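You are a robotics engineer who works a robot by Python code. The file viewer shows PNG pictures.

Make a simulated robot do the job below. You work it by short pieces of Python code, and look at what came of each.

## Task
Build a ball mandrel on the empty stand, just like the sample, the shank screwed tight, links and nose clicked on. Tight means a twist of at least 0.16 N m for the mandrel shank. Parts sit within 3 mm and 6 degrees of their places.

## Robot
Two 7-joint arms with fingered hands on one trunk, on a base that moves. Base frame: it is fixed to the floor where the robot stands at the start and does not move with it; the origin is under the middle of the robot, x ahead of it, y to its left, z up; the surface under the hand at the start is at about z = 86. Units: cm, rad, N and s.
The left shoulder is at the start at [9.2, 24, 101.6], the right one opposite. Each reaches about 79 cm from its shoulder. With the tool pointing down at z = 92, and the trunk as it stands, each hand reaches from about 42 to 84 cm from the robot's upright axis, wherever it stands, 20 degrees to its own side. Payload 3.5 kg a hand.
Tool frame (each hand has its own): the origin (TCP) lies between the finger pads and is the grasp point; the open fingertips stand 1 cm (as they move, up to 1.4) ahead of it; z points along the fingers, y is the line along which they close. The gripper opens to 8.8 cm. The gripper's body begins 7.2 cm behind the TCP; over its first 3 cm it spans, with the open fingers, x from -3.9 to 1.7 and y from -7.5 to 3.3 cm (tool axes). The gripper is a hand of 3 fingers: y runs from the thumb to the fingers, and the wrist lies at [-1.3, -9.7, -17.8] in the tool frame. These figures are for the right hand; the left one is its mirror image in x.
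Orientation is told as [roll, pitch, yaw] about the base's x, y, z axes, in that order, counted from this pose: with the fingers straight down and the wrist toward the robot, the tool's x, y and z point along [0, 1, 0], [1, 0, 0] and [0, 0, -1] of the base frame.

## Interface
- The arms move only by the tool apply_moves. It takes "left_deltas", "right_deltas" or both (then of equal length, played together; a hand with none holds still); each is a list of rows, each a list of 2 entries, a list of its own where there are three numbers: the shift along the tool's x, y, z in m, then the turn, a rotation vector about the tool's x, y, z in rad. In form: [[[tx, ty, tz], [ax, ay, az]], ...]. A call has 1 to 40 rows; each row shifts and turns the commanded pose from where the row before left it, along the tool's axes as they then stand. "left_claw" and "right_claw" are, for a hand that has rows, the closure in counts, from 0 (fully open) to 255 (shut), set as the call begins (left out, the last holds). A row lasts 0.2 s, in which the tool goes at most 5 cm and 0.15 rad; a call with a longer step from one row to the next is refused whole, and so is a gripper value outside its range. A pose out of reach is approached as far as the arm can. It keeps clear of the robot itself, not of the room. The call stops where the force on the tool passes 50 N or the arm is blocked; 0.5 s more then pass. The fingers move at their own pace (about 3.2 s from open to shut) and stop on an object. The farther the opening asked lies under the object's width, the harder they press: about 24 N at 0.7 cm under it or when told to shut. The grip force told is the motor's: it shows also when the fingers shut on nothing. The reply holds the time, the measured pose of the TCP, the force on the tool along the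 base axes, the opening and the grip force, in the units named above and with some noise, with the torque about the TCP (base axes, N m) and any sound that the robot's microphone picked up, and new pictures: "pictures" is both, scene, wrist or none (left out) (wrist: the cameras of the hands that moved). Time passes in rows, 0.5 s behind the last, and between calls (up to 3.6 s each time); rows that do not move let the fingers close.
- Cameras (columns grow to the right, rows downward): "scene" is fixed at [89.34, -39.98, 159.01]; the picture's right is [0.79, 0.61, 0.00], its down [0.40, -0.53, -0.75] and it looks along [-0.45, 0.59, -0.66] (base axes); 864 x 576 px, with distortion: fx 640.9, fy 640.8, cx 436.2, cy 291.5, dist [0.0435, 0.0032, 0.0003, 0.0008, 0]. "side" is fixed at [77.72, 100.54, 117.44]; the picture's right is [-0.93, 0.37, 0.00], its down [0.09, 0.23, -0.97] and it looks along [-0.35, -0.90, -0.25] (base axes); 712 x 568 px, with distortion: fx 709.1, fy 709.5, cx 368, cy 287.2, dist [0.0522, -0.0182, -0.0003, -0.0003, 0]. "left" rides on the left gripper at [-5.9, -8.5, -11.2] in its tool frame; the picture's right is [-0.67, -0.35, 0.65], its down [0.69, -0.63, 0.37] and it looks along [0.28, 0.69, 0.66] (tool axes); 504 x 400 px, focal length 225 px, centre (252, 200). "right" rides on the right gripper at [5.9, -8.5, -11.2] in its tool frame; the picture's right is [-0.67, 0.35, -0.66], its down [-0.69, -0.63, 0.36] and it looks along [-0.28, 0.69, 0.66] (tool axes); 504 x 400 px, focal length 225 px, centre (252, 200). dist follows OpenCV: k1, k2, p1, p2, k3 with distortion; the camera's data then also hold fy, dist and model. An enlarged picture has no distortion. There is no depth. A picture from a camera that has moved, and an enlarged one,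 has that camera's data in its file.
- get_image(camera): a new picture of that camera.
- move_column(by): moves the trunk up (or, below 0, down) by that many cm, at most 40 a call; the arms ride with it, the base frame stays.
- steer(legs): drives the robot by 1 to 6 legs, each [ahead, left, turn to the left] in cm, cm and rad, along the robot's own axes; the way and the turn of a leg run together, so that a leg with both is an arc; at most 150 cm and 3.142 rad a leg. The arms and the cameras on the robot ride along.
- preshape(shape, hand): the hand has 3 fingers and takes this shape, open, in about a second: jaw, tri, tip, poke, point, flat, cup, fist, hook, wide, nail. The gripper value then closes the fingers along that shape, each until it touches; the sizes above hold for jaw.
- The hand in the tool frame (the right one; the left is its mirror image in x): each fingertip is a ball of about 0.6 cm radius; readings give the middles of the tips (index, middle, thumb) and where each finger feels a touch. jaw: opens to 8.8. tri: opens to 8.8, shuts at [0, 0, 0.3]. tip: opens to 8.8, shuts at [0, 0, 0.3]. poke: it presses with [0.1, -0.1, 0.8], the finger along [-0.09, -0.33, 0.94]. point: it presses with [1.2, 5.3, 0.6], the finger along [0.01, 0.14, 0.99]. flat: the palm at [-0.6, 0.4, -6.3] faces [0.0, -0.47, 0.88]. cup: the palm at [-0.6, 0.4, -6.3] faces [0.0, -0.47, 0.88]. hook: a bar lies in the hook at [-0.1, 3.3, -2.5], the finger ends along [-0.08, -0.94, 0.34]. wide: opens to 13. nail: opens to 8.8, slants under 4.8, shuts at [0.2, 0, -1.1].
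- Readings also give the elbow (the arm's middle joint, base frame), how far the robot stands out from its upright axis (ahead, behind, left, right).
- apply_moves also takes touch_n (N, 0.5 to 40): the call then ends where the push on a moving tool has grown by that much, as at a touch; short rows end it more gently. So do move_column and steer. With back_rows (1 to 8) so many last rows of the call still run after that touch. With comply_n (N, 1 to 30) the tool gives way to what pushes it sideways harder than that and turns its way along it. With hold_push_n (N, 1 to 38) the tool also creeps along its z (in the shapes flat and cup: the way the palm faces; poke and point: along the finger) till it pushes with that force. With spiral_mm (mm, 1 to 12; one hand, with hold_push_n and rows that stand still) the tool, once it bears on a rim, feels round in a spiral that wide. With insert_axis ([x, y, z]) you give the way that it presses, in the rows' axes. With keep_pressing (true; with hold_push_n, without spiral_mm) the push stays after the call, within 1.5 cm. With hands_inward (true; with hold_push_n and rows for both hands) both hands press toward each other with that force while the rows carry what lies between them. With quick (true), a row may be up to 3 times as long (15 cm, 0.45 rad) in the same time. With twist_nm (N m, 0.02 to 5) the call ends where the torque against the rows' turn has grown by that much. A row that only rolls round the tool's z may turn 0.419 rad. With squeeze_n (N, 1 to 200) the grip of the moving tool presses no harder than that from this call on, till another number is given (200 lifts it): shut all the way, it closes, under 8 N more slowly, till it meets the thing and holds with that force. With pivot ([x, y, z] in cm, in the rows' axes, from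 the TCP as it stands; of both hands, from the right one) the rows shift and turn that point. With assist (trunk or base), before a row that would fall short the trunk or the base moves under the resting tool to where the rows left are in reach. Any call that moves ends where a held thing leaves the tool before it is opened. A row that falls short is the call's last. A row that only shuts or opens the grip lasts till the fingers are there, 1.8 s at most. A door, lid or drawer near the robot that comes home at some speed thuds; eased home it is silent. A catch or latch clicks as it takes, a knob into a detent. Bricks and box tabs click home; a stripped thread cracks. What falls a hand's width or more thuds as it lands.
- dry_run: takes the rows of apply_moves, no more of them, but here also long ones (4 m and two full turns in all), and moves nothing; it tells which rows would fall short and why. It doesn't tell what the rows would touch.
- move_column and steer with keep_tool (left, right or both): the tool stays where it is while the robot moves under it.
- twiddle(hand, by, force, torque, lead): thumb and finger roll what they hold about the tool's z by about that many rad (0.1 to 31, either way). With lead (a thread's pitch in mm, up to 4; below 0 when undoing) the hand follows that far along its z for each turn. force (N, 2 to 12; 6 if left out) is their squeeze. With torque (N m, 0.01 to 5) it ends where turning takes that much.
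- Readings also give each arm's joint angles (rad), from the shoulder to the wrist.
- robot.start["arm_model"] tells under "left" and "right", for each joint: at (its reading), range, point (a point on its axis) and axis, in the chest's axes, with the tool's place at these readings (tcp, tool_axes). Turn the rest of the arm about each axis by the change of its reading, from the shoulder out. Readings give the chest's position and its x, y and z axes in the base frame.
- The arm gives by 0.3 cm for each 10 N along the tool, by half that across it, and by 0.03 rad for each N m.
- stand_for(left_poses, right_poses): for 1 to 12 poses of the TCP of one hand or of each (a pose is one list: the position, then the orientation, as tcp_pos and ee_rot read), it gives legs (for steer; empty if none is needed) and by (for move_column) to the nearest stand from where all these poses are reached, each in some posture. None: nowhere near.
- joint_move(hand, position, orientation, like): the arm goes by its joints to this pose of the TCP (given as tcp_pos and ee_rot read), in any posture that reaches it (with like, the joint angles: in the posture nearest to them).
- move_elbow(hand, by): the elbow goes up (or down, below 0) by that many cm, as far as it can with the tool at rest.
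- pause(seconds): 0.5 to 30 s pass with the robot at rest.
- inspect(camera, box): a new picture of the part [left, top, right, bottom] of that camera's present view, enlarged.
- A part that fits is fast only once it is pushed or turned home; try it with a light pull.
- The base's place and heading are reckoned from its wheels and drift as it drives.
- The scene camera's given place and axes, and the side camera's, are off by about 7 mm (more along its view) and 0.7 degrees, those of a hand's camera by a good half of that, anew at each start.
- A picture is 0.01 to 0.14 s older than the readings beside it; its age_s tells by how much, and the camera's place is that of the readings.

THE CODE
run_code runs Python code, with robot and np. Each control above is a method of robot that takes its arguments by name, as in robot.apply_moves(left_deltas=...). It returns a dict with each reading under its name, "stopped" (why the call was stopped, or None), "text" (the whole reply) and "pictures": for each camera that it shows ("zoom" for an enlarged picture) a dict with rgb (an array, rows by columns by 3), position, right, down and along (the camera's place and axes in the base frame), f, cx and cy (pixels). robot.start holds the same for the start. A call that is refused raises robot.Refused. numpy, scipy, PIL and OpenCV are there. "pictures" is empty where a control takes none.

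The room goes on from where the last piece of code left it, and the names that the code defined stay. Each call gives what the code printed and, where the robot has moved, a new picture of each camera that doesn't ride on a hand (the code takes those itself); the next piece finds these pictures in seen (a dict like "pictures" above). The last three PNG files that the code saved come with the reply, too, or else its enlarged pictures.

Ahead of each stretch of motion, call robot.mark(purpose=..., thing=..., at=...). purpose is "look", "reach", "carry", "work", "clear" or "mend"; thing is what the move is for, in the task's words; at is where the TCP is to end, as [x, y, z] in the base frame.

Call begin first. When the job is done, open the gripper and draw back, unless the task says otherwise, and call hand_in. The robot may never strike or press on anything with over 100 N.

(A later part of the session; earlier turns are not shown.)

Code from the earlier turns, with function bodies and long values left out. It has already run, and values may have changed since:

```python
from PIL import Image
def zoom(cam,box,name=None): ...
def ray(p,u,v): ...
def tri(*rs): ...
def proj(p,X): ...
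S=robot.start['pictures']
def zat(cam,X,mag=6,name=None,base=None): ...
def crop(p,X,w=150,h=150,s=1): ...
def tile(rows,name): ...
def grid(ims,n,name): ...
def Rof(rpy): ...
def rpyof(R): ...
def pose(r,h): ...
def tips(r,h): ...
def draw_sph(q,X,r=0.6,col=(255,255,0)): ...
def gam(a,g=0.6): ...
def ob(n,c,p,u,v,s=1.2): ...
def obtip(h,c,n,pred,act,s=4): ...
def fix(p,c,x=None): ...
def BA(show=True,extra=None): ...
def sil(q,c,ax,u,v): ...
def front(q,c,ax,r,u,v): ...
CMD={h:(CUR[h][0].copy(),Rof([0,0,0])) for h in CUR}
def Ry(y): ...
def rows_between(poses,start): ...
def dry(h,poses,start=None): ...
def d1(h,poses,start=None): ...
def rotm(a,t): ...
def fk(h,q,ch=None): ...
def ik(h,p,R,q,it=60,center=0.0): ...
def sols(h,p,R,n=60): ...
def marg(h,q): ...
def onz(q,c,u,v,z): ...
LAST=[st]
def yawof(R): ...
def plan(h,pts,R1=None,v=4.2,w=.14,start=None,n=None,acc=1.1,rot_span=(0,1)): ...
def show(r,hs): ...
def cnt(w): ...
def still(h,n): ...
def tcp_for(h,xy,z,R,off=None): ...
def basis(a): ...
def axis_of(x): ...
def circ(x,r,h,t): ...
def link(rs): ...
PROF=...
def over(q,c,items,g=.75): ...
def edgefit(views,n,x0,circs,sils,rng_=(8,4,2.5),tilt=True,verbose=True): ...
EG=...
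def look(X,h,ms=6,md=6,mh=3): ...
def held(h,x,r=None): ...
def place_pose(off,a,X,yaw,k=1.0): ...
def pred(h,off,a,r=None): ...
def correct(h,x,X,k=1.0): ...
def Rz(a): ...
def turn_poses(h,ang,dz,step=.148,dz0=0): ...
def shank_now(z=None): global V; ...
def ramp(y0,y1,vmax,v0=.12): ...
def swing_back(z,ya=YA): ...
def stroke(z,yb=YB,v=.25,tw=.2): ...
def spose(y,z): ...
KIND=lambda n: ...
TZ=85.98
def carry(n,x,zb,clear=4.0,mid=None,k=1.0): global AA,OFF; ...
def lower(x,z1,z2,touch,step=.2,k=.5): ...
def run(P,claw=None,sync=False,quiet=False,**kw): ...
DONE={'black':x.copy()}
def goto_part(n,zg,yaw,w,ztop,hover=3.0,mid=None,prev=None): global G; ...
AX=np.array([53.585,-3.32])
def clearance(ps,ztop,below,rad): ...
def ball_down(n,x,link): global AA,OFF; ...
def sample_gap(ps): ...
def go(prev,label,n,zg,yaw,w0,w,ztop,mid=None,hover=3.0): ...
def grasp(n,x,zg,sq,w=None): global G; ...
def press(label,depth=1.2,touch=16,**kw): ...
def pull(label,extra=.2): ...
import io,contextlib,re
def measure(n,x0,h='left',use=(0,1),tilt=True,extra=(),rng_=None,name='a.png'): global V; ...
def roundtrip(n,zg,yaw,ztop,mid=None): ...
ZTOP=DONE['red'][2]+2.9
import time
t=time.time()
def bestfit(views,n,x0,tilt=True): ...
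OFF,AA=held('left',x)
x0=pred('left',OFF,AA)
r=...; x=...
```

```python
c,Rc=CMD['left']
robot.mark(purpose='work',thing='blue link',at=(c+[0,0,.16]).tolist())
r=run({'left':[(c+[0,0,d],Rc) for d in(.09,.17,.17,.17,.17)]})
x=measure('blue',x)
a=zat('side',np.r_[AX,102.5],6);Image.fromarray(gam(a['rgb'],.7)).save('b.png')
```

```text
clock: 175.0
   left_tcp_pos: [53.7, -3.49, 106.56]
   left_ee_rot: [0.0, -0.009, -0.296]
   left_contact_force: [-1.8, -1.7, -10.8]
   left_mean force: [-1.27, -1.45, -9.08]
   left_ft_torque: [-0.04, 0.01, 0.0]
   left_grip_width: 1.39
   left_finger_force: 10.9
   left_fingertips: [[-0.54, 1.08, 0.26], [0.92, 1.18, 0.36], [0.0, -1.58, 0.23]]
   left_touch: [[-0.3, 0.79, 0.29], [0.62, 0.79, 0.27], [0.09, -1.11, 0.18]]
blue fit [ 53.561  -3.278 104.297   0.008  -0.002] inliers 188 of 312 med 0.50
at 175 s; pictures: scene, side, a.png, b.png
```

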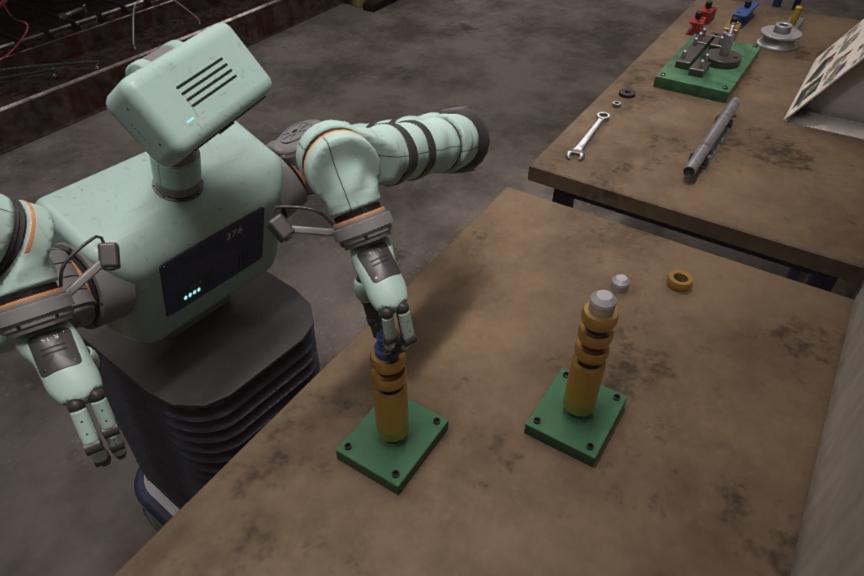

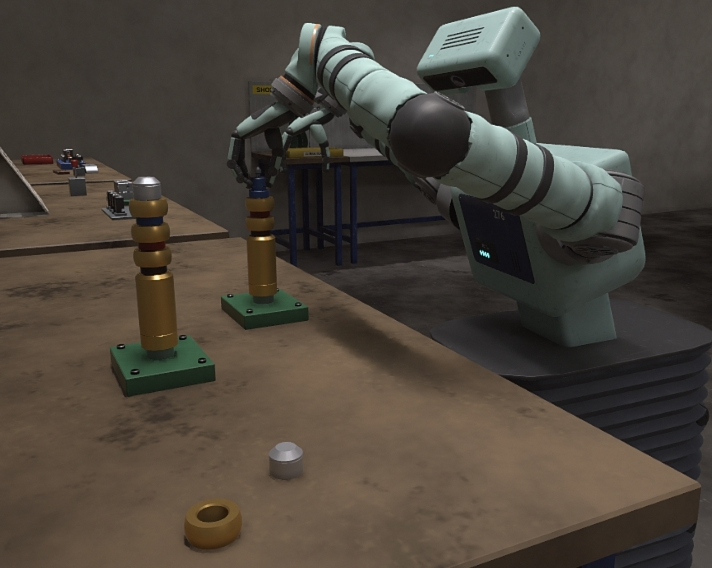

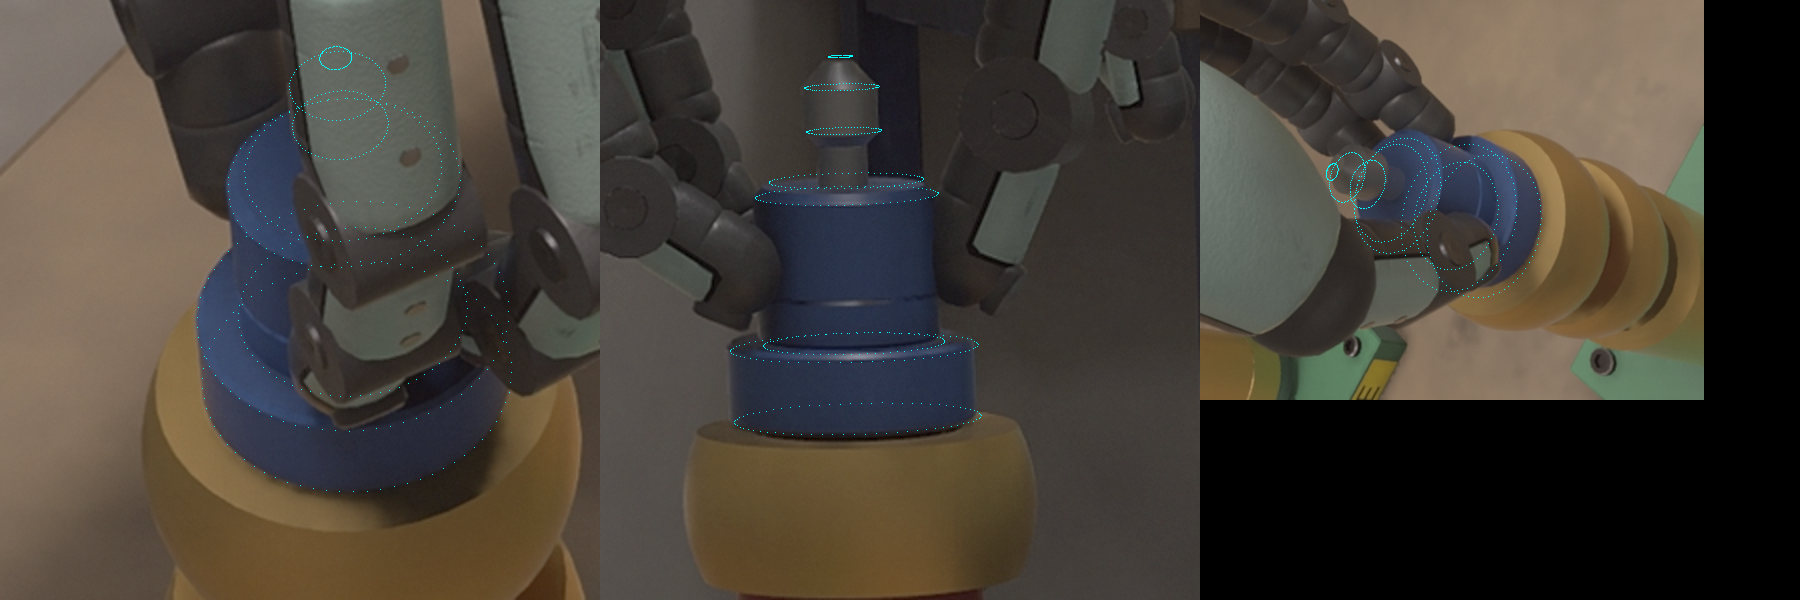

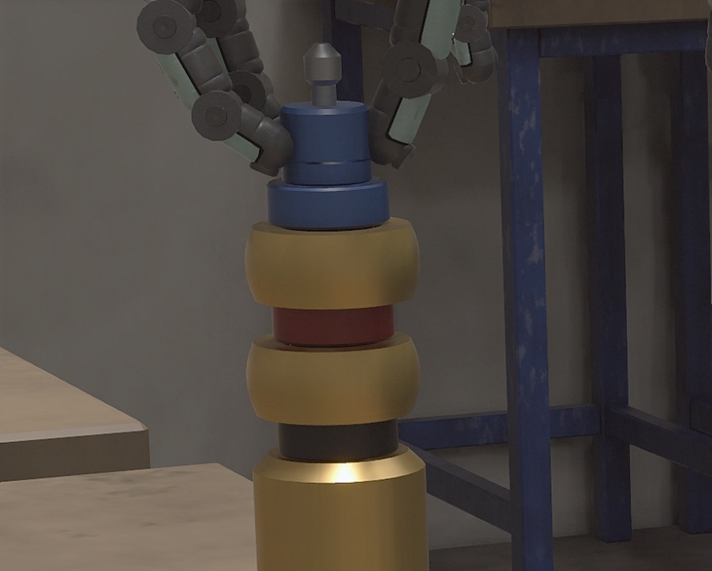

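```python
DONE['blue']=x.copy()
mid=[[56,27,111]]
ok={y:roundtrip('ball3',TZ+1.2,y,114,mid) for y in(.2,0,.4)};print(ok)
y=[k for k in ok if ok[k].startswith('every')][0]
x=go('blue link','third ball','ball3',TZ+1.2,y,3.8,6.0,114,mid=mid)
DONE['blue']=measure('blue',DONE['blue'],h=None,name='b.png')
```

```text
{0.2: 'every row is in reach', 0: 'every row is in reach', 0.4: 'every row is in reach'}
ball3 fit [70.872 51.556 85.96   0.     0.   ] inliers 214 of 256 med 0.46
22 every row is in reach
sample gap 7.1
None 3.7 None
   clock: 182.4
   left_tcp_pos: [70.98, 51.23, 90.11]
   left_ee_rot: [-0.001, 0.001, 0.199]
   left_contact_force: [-0.4, -0.2, 0.2]
   left_ft_torque: [-0.01, 0.03, -0.03]
   left_grip_width: 6.07
   left_finger_force: 0.0
   left_fingertips: [[-0.56, 3.55, 0.39], [1.04, 3.55, 0.3], [0.0, -3.64, 0.22]]
[70.888 51.478 90.18 ] [33.33, 46.01, 102.63]
ball3 fit [70.873 51.556 85.96   0.     0.   ] inliers 216 of 256 med 0.48
blue fit [ 53.565  -3.3   104.296   0.     -0.   ] inliers 276 of 312 med 0.46
at 182 s; pictures: scene, side, a.png, b.png
```

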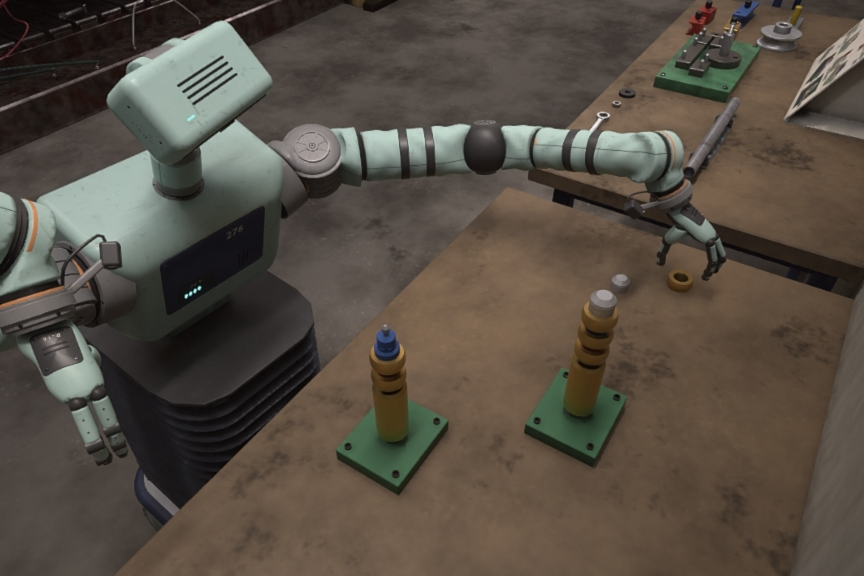

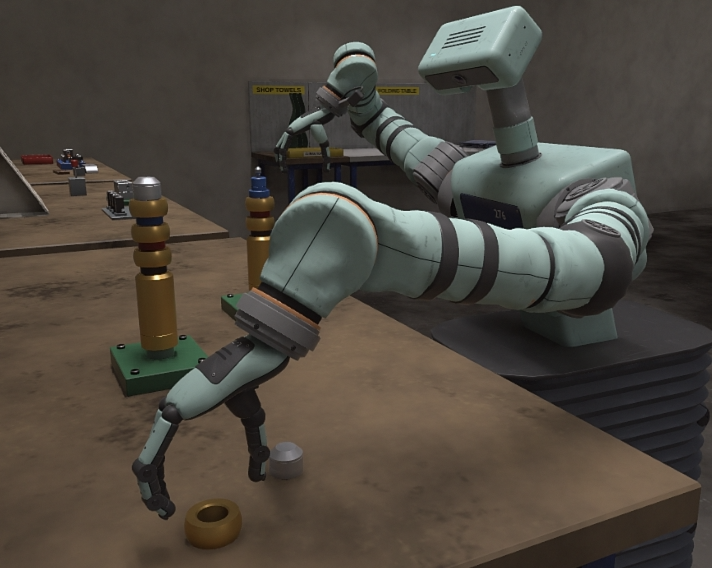

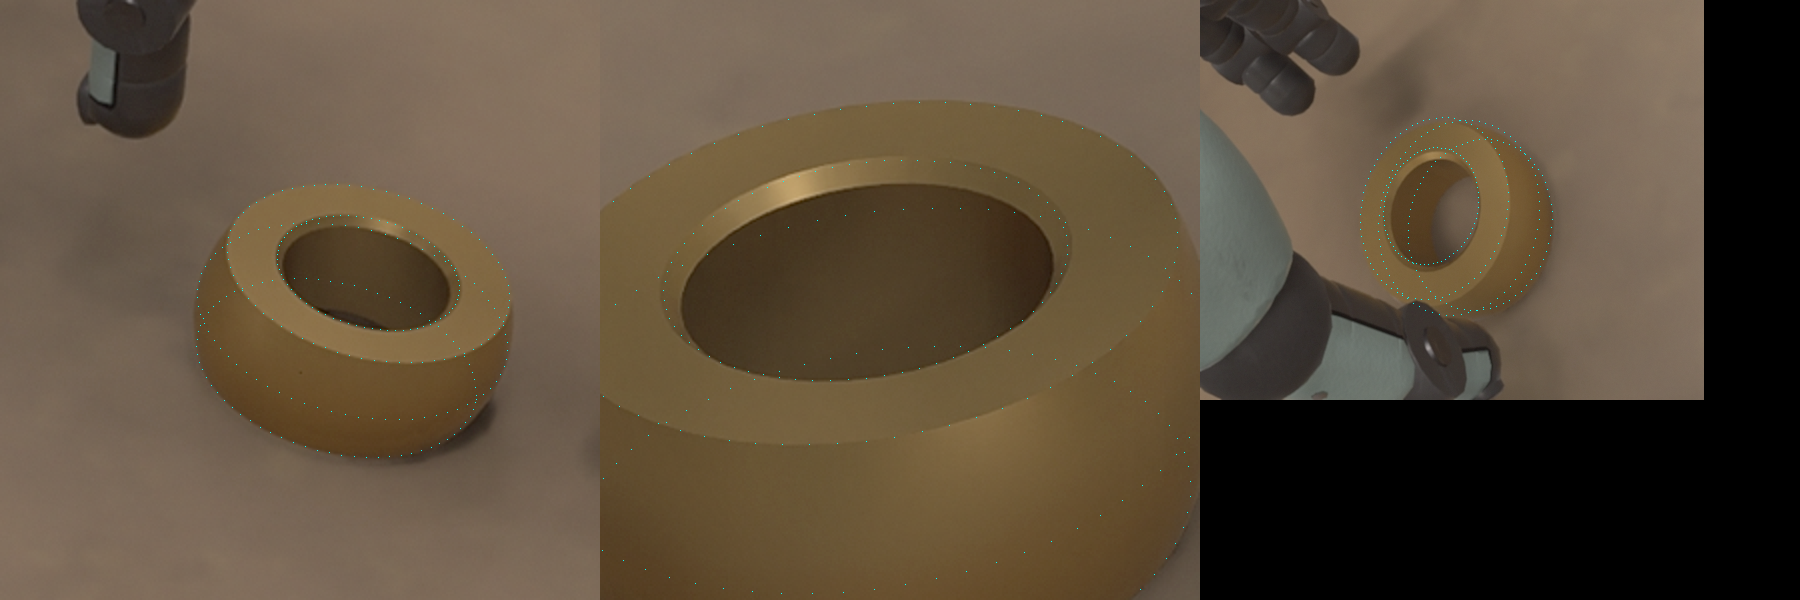

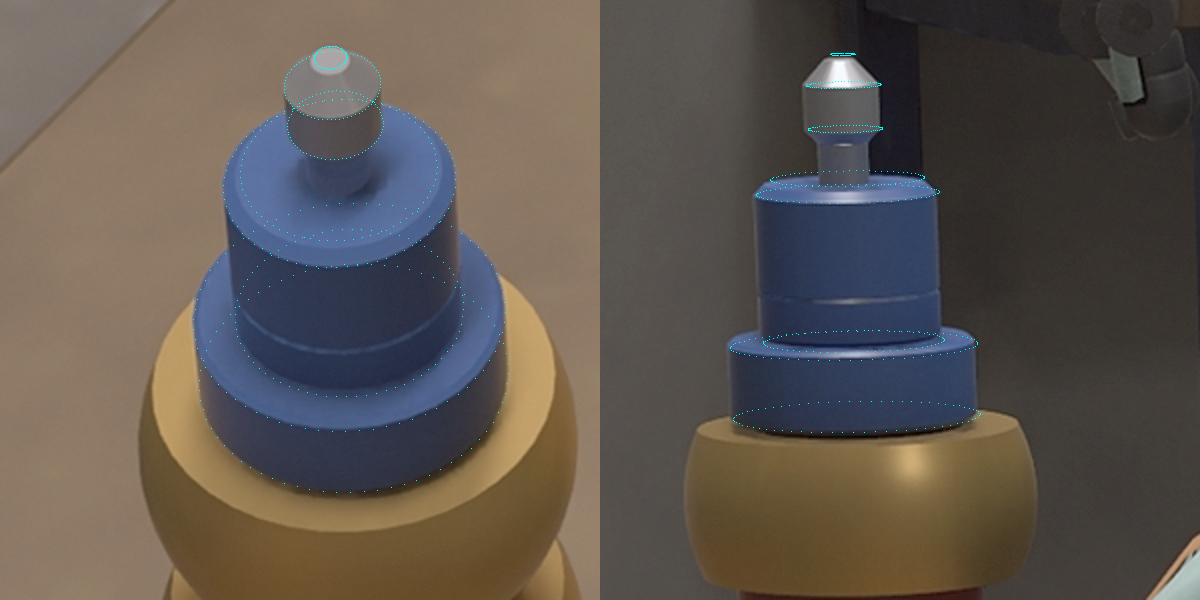

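```python
AX=np.array([53.575,-3.31])
x=grasp('ball3',x,TZ+1.2,11)
r=LAST[-1]
assert np.hypot(x[3],x[4])<.06 and 3.1<r['left_grip_width']<4.1 and r['left_finger_force']>6
zb=DONE['blue'][2]
xb=x.copy();xb[0]-=.1
ps=carry('ball3',xb,zb+4.4+.35,clear=4.5,mid=lambda t:[[56,27,t-2]]);print('clear',clearance(ps,zb+4.4,1.3,4.5),sample_gap(ps))
assert clearance(ps,zb+4.4,1.3,4.5)>.8 and sample_gap(ps)>3
robot.mark(purpose='carry',thing='third ball',at=[*AX,zb+.9+1.27])
r=run({'left':ps})
x0=pred('left',OFF,AA);print(x0,CMD['left'][0])
x=measure('ball3',x0,extra=[('blue',DONE['blue'])])
```

```text
None [70.73, 51.5, 87.12] [70.889 51.478 87.18 ] [0.0, -0.3, -0.5]
ball3 fit [70.873 51.557 85.96   0.     0.   ] inliers 210 of 256 med 0.49
   clock: 185.6
   left_tcp_pos: [70.74, 51.49, 87.12]
   left_ee_rot: [-0.003, 0.001, 0.197]
   left_contact_force: [0.4, -1.2, 1.2]
   left_mean force: [-0.02, 0.03, 0.13]
   left_ft_torque: [0.0, 0.0, 0.01]
   left_grip_width: 3.54
   left_finger_force: 11.7
   left_fingertips: [[-0.51, 2.33, 0.32], [0.97, 2.37, 0.28], [-0.01, -2.61, 0.12]]
   left_touch: [[-0.54, 2.0, 0.3], [0.89, 1.92, 0.38], [-0.03, -2.2, 0.21]]
ball3 fit [70.775 51.518 85.964  0.004  0.006] inliers 210 of 256 med 0.48
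in hand [ 0.044 -0.058  1.156] [ 0.002  0.004 -1.   ]
22 every row is in reach
clear 1.61 7.1
   clock: 191.1
   left_tcp_pos: [53.58, -3.15, 110.26]
   left_ee_rot: [0.001, -0.009, -0.298]
   left_contact_force: [0.0, -0.2, -1.0]
   left_ft_torque: [0.01, 0.01, 0.0]
   left_grip_width: 3.5
   left_finger_force: 11.6
   left_fingertips: [[-0.51, 2.33, 0.32], [0.91, 2.37, 0.32], [0.11, -2.65, 0.23]]
   left_touch: [[-0.47, 2.01, 0.28], [0.86, 1.96, 0.38], [-0.05, -2.23, 0.15]]
[ 53.548  -3.093 109.103  -0.004   0.003] [ 53.612  -3.37  110.203]
ball3 fit [ 53.377  -3.092 109.119  -0.01    0.009] inliers 125 of 256 med 0.66
at 191 s; pictures: scene, side, a.png
```

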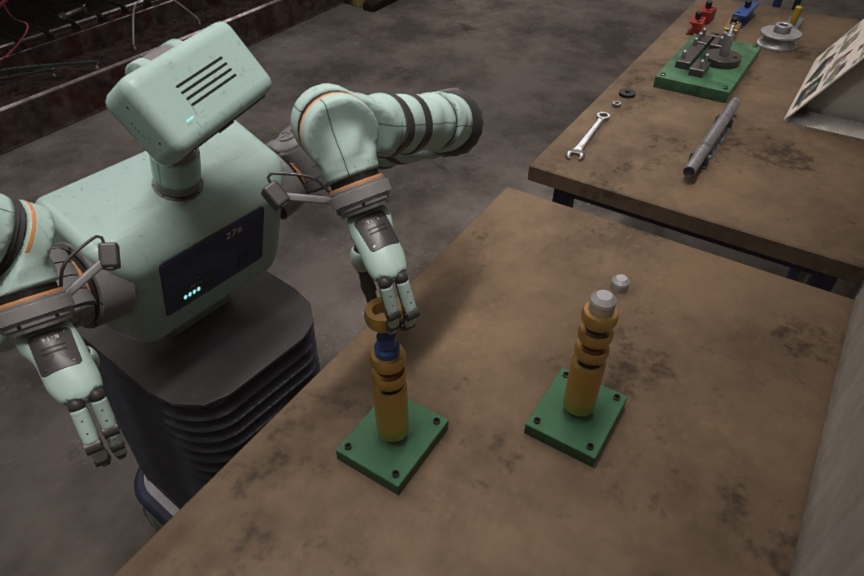

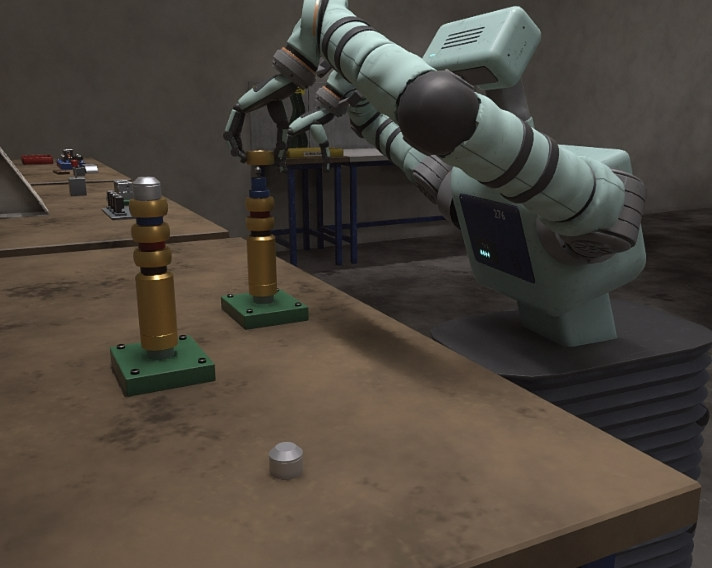

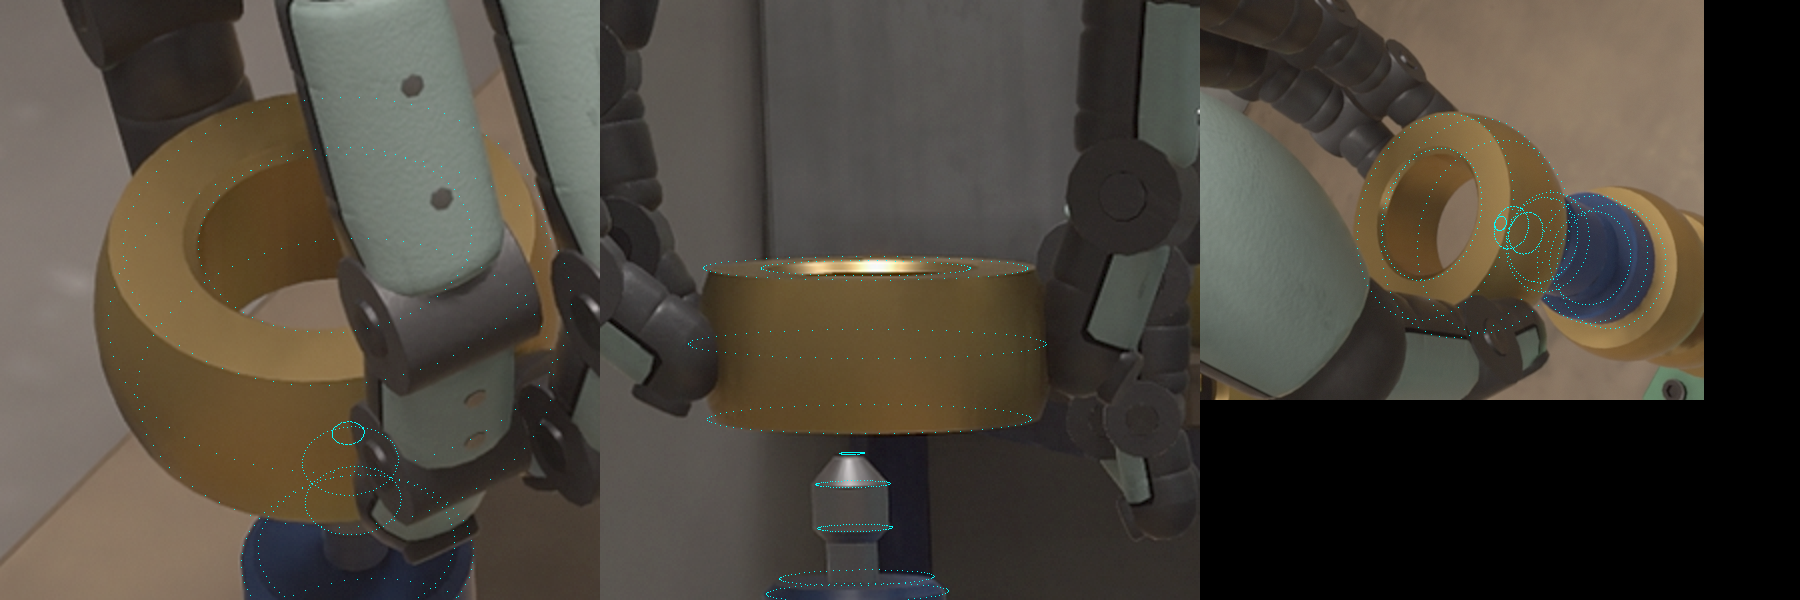

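```python
x=measure('ball3',[53.26,-3.17,109.1,0,0],name='b.png')
zb=DONE['blue'][2];OFF,AA=held('left',x)
tgt,Rt=correct('left',x,[*(AX*.85+x[:2]*.15),zb+3.2],.5)
r=run({'left':plan('left',[tgt],Rt,n=3)},quiet=True);print(r['left_tcp_pos'],r['left_contact_force'])
x=measure('ball3',pred('left',OFF,AA));OFF,AA=held('left',x)
```

```text
ball3 fit [ 53.214  -3.113 109.107  -0.001   0.006] inliers 166 of 256 med 0.44
[53.86, -3.36, 108.6] [-0.2, 0.4, -2.0]
ball3 fit [ 53.533  -3.374 107.52   -0.002   0.006] inliers 160 of 256 med 0.39
at 192 s; pictures: scene, side, b.png, a.png
```

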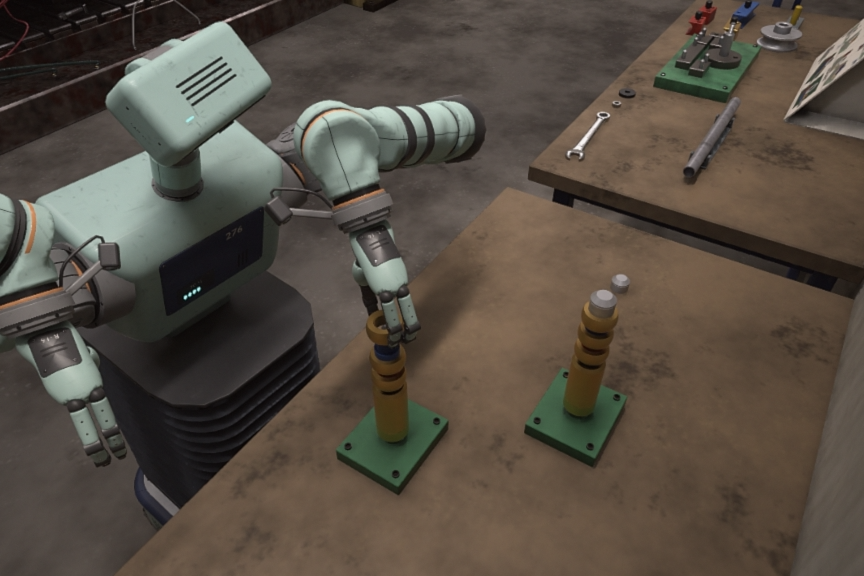

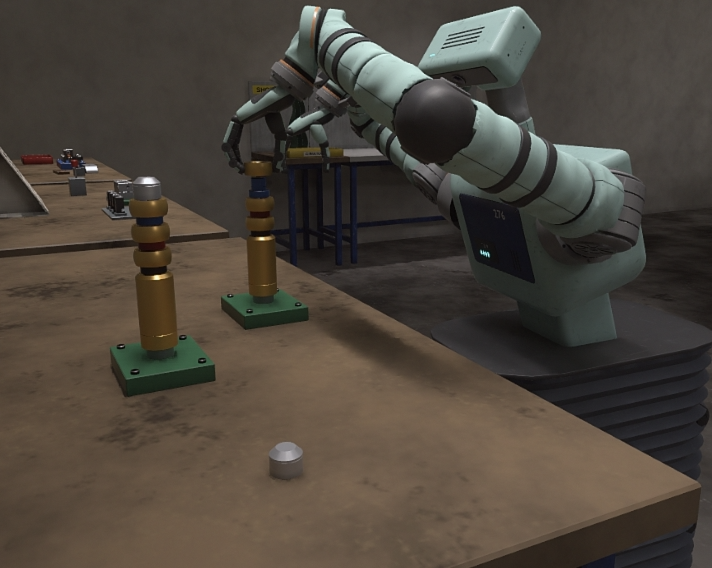

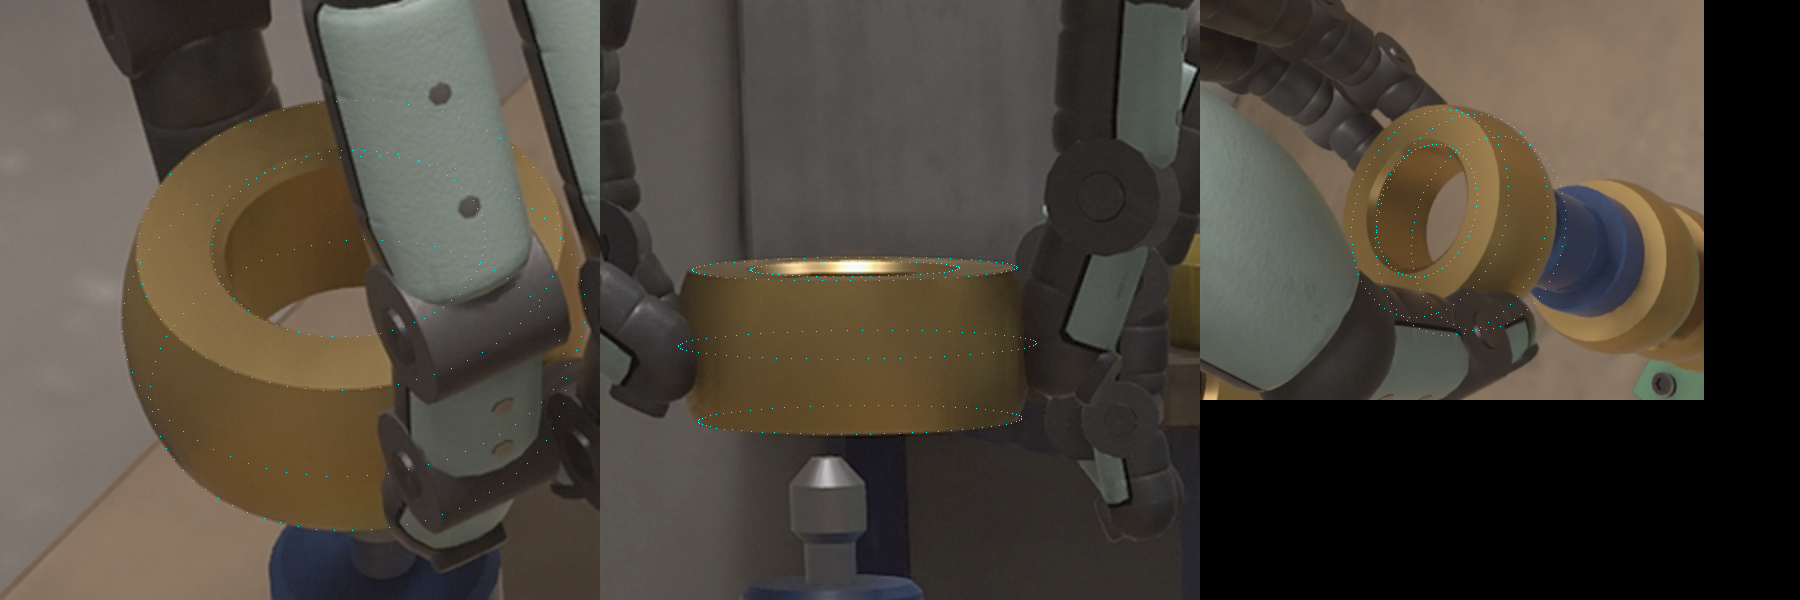

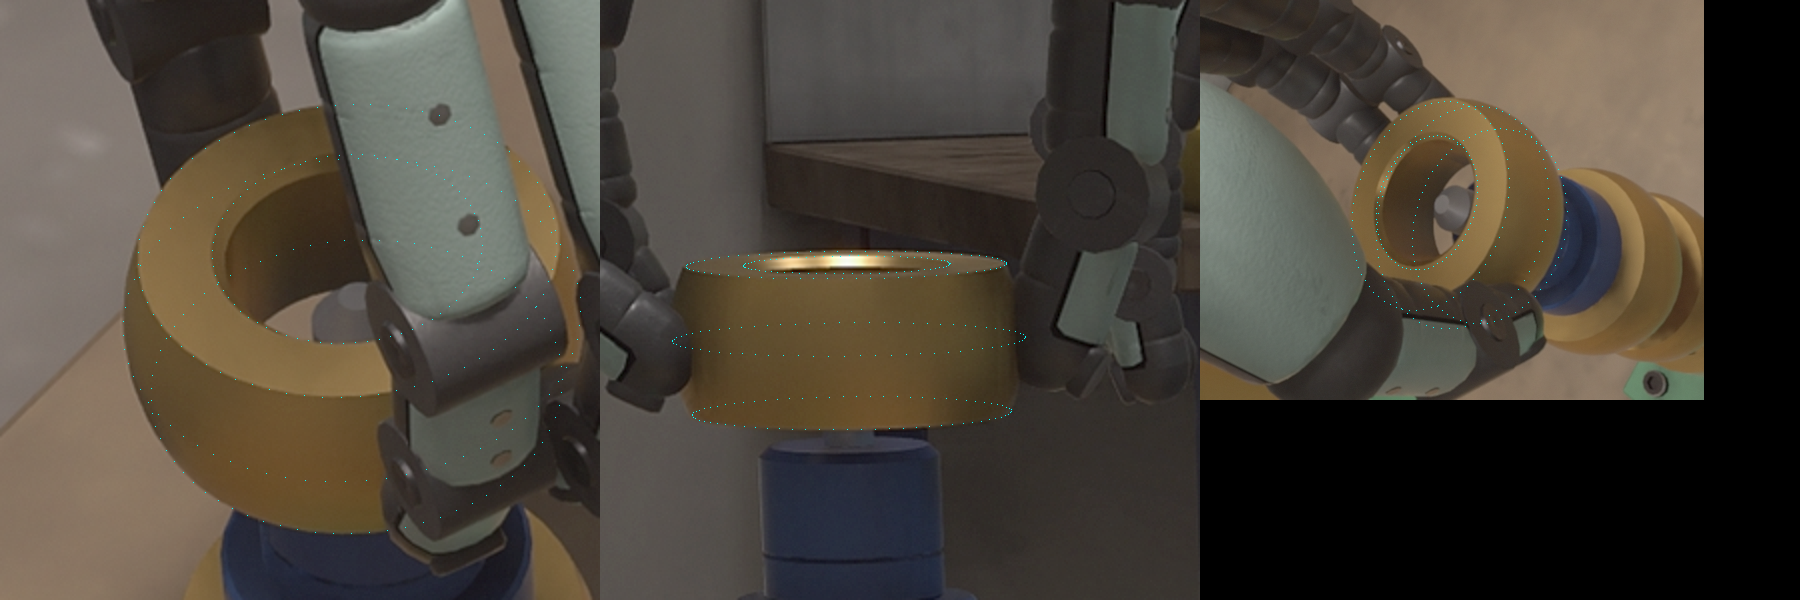

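```python
r=lower(x,zb+2.95,zb+.6,5,step=.26,k=.3)
x=measure('ball3',pred('left',OFF,AA));print('want z',zb+.9)
```

```text
clock: 194.8
   left_tcp_pos: [53.9, -3.34, 106.39]
   left_ee_rot: [0.004, -0.005, -0.3]
   left_contact_force: [0.1, -0.8, 0.2]
   left_ft_torque: [0.03, 0.04, -0.02]
   left_grip_width: 3.58
   left_finger_force: 10.9
   left_fingertips: [[-0.51, 2.33, 0.32], [0.94, 2.26, 0.3], [0.0, -2.55, 0.22]]
   left_touch: [[-0.54, 2.0, 0.37], [0.8, 1.9, 0.25], [-0.02, -2.18, 0.23]]
   stopped in row 11 (left hand): the force on the tool changed by as much as was asked; the commanded pose now lies on the row's line, as far along as the tool got
ball3 fit [ 53.564  -3.338 105.261   0.003   0.004] inliers 163 of 256 med 0.36
want z 105.1962918249771
at 195 s; pictures: scene, side, a.png
```

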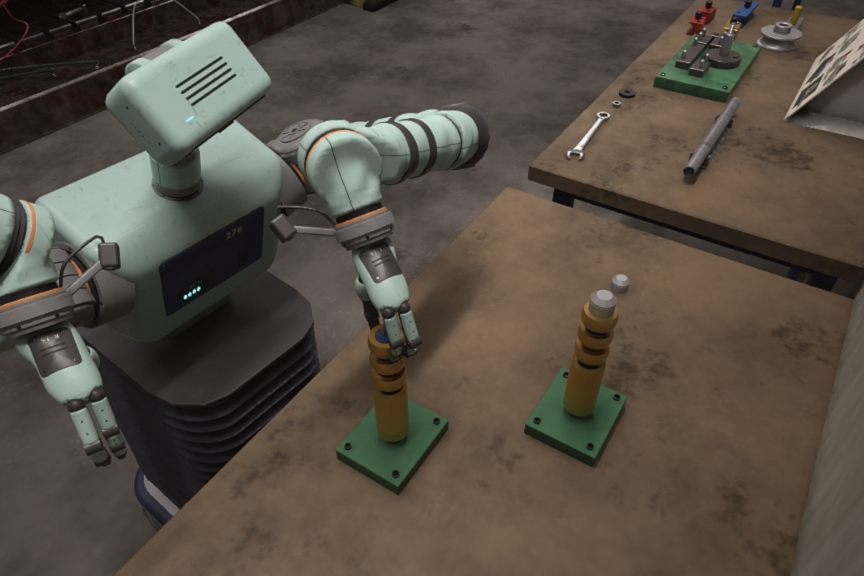

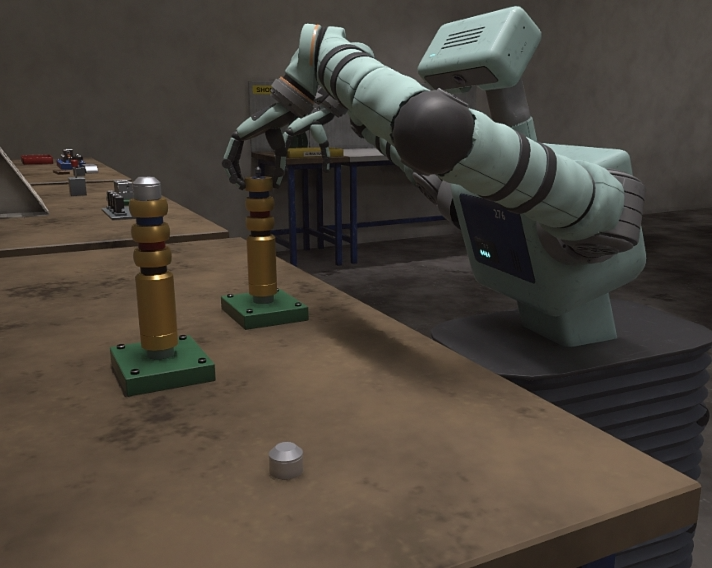

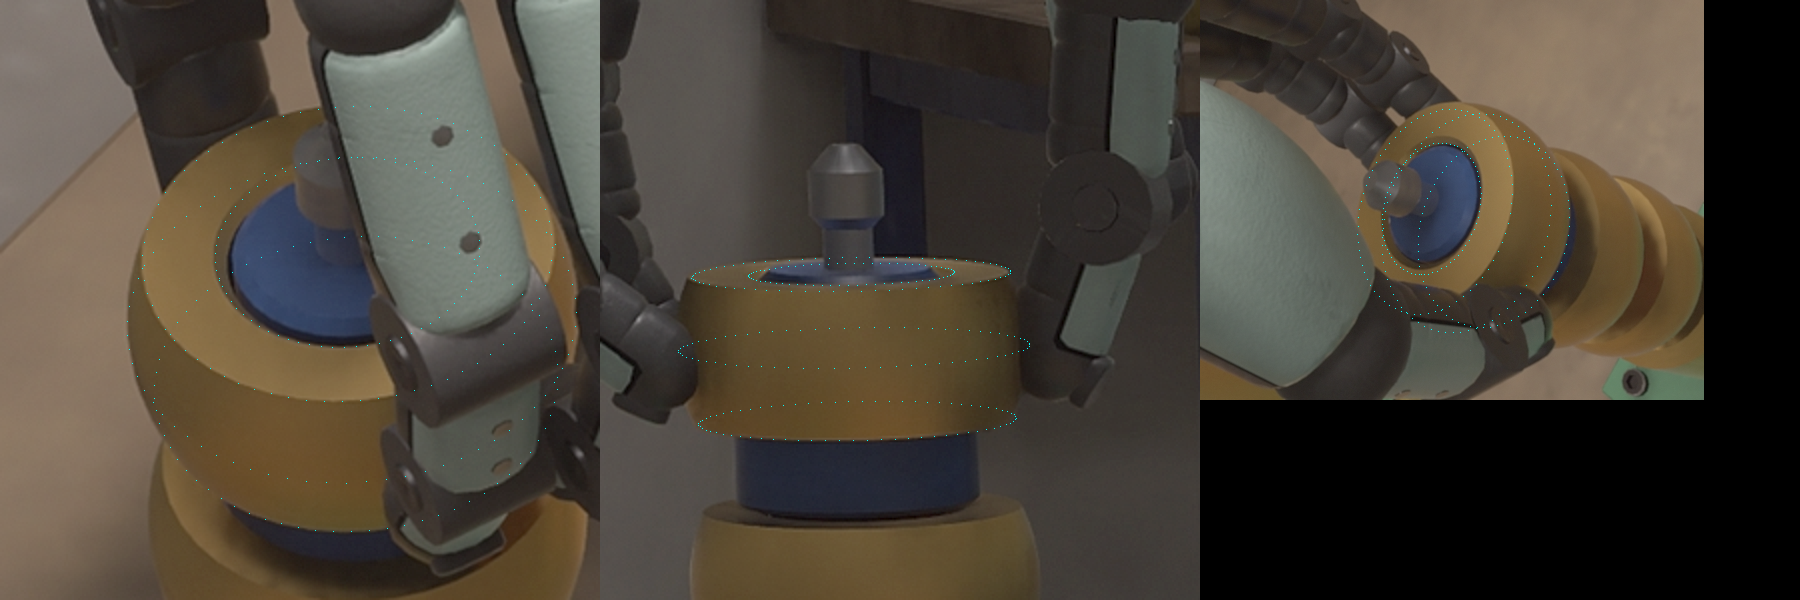

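```python
DONE['ball3']=x.copy()
mid=[[55,24,111]]
ok={y:roundtrip('nose',TZ+1.55,y,114,mid) for y in(0,.2)};print(ok)
y=[k for k in ok if ok[k].startswith('every')][0]
x=go('third ball','nose','nose',TZ+1.55,y,5.6,5.6,114,mid=mid)
```

```text
{0: 'every row is in reach', 0.2: 'every row is in reach'}
nose fit [63.244 44.522 85.955 -0.    -0.   ] inliers 206 of 240 med 0.28
20 every row is in reach
sample gap 7.6
None 5.43 None
   clock: 201.0
   left_tcp_pos: [63.07, 44.55, 90.44]
   left_ee_rot: [-0.004, 0.002, -0.002]
   left_contact_force: [0.4, 0.1, 0.9]
   left_ft_torque: [-0.02, 0.02, -0.03]
   left_grip_width: 5.46
   left_finger_force: 0.1
   left_fingertips: [[-0.53, 3.34, 0.35], [0.92, 3.39, 0.29], [-0.02, -3.4, 0.26]]
[63.244 44.442 90.53 ] [25.07, 50.9, 104.47]
nose fit [63.242 44.521 85.955  0.    -0.   ] inliers 196 of 240 med 0.29
at 201 s; pictures: scene, side, b.png, a.png
```

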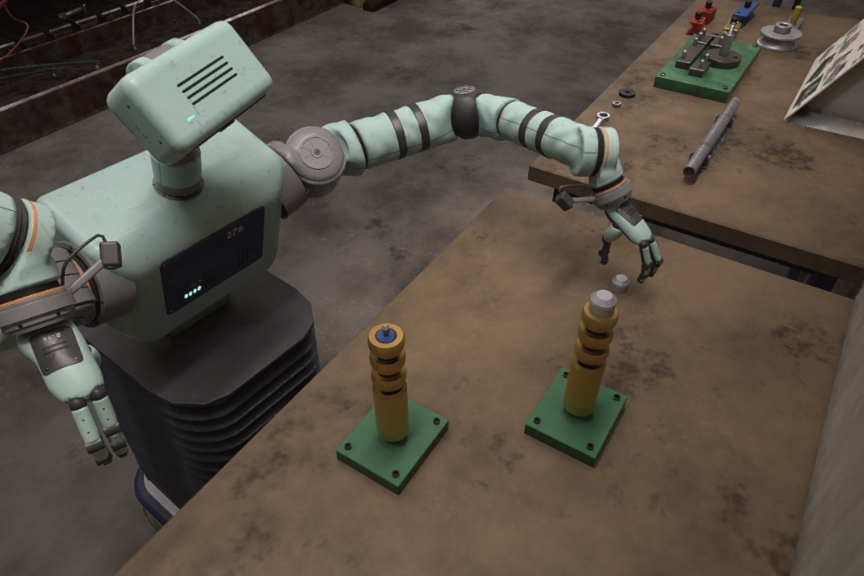

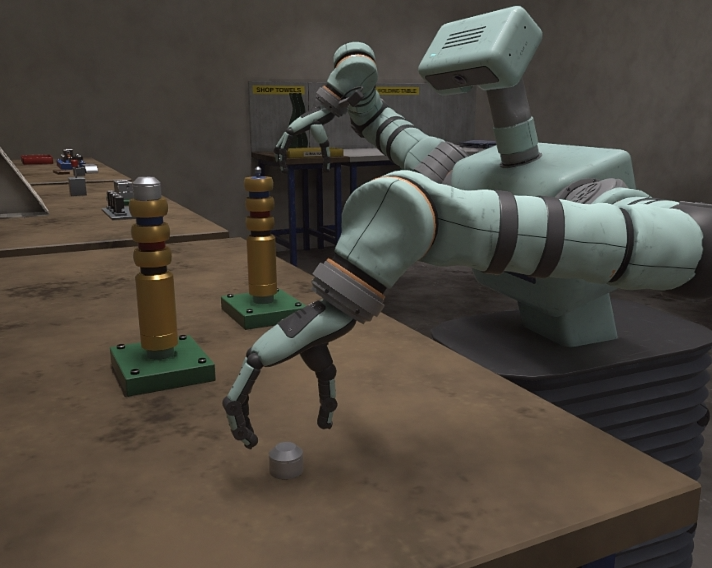

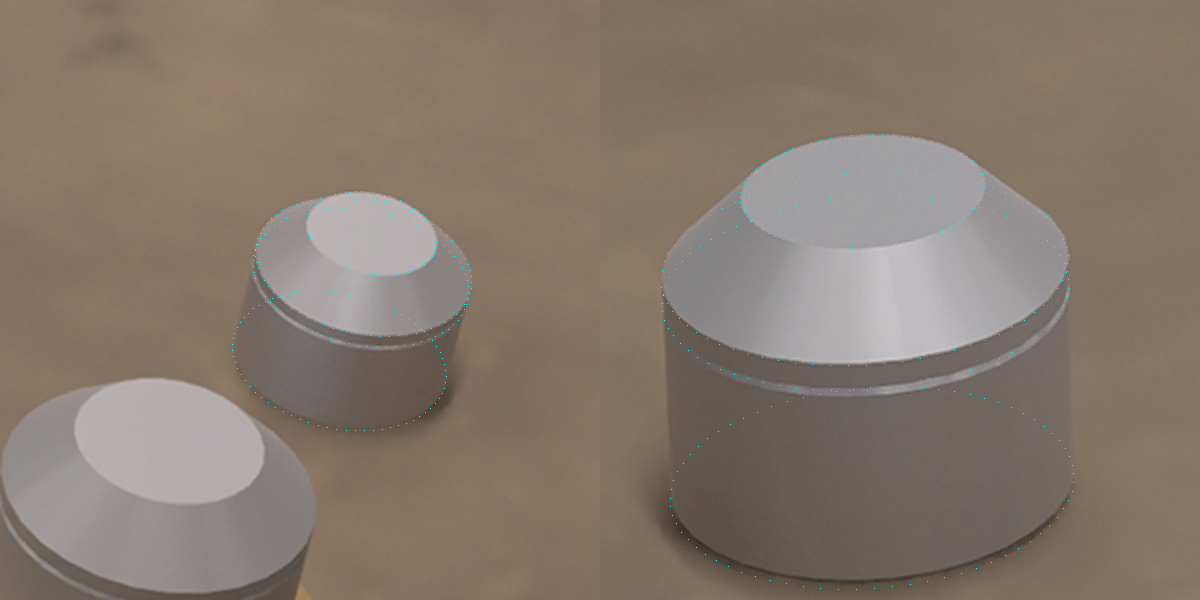

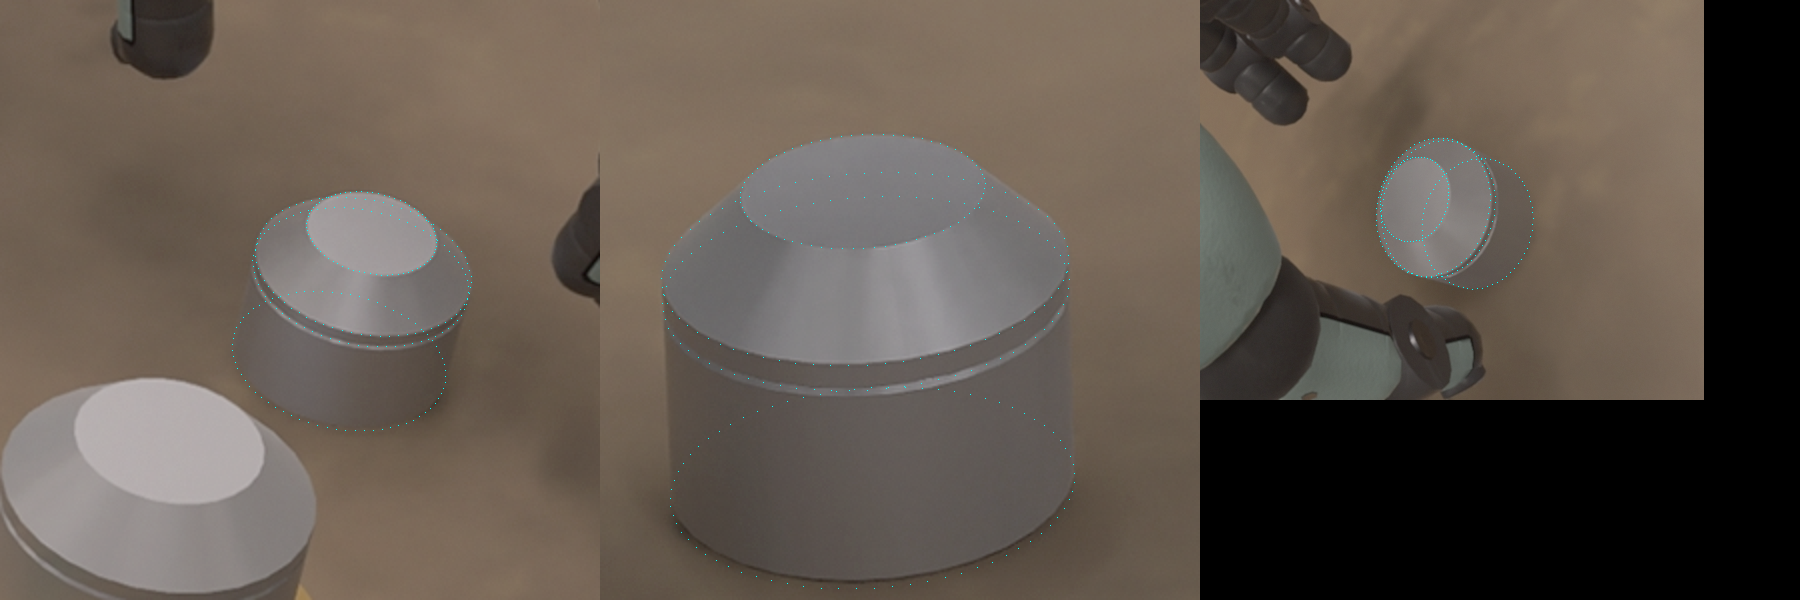

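```python
EG['nose']=([(1.5,.06,'front'),(1.5,1.8,'front'),(.9,2.42,'all')],[(1.5,.15,1.7)]);PROF['nose'][0]=(1.5,.06)
x=grasp('nose',x,TZ+1.45,12,4.6)
r=LAST[-1]
assert np.hypot(x[3],x[4])<.06 and 1.8<r['left_grip_width']<2.9 and r['left_finger_force']>6
ZTOP=DONE['blue'][2]+2.88-.05
xb=x.copy();xb[0]-=.25;xb[1]+=.0
ps=carry('nose',xb,ZTOP+1.5+.6,clear=4.5,mid=lambda t:[[55,24,t-2]]);print('clear',clearance(ps,ZTOP+1.5,1.5,4),sample_gap(ps))
assert clearance(ps,ZTOP+1.5,1.5,4)>.8 and sample_gap(ps)>3
robot.mark(purpose='carry',thing='nose',at=[*AX,ZTOP+1.5])
r=run({'left':ps})
x0=pred('left',OFF,AA);print(x0,CMD['left'][0])
x=measure('nose',x0,extra=[('blue',DONE['blue'])])
```

```text
None [63.16, 44.47, 87.19] [63.242 44.441 87.43 ] [0.7, 0.5, 0.0]
nose fit [63.238 44.518 85.956  0.    -0.   ] inliers 217 of 240 med 0.46
   clock: 203.9
   left_tcp_pos: [63.17, 44.45, 87.37]
   left_ee_rot: [-0.004, 0.002, -0.002]
   left_contact_force: [-0.4, 0.2, -0.4]
   left_mean force: [0.19, -0.04, 0.2]
   left_ft_torque: [0.01, 0.01, -0.02]
   left_grip_width: 2.05
   left_finger_force: 8.3
   left_fingertips: [[-0.53, 1.54, 0.37], [1.03, 1.65, 0.28], [-0.03, -2.05, 0.25]]
   left_touch: [[-0.44, 1.29, 0.36], [0.74, 1.17, 0.33], [0.03, -1.62, 0.26]]
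nose fit [63.096 44.55  85.952  0.    -0.005] inliers 214 of 240 med 0.26
in hand [ 0.105 -0.321  1.418] [-0.009 -0.002 -1.   ]
20 every row is in reach
clear 2.09 7.6
   clock: 208.8
   left_tcp_pos: [53.73, -3.36, 110.75]
   left_ee_rot: [-0.012, -0.001, -0.303]
   left_contact_force: [-0.4, -0.3, -0.7]
   left_ft_torque: [0.0, 0.03, -0.03]
   left_grip_width: 2.02
   left_finger_force: 12.0
   left_fingertips: [[-0.53, 1.54, 0.37], [0.88, 1.45, 0.25], [-0.15, -2.0, 0.37]]
   left_touch: [[-0.43, 1.26, 0.42], [0.7, 1.24, 0.32], [-0.1, -1.61, 0.3]]
[ 53.451  -3.181 109.331  -0.002   0.004] [ 53.857  -3.493 110.644]
nose fit [ 53.557  -3.291 109.396   0.005   0.023] inliers 153 of 240 med 0.28
at 209 s; pictures: scene, side, a.png
```

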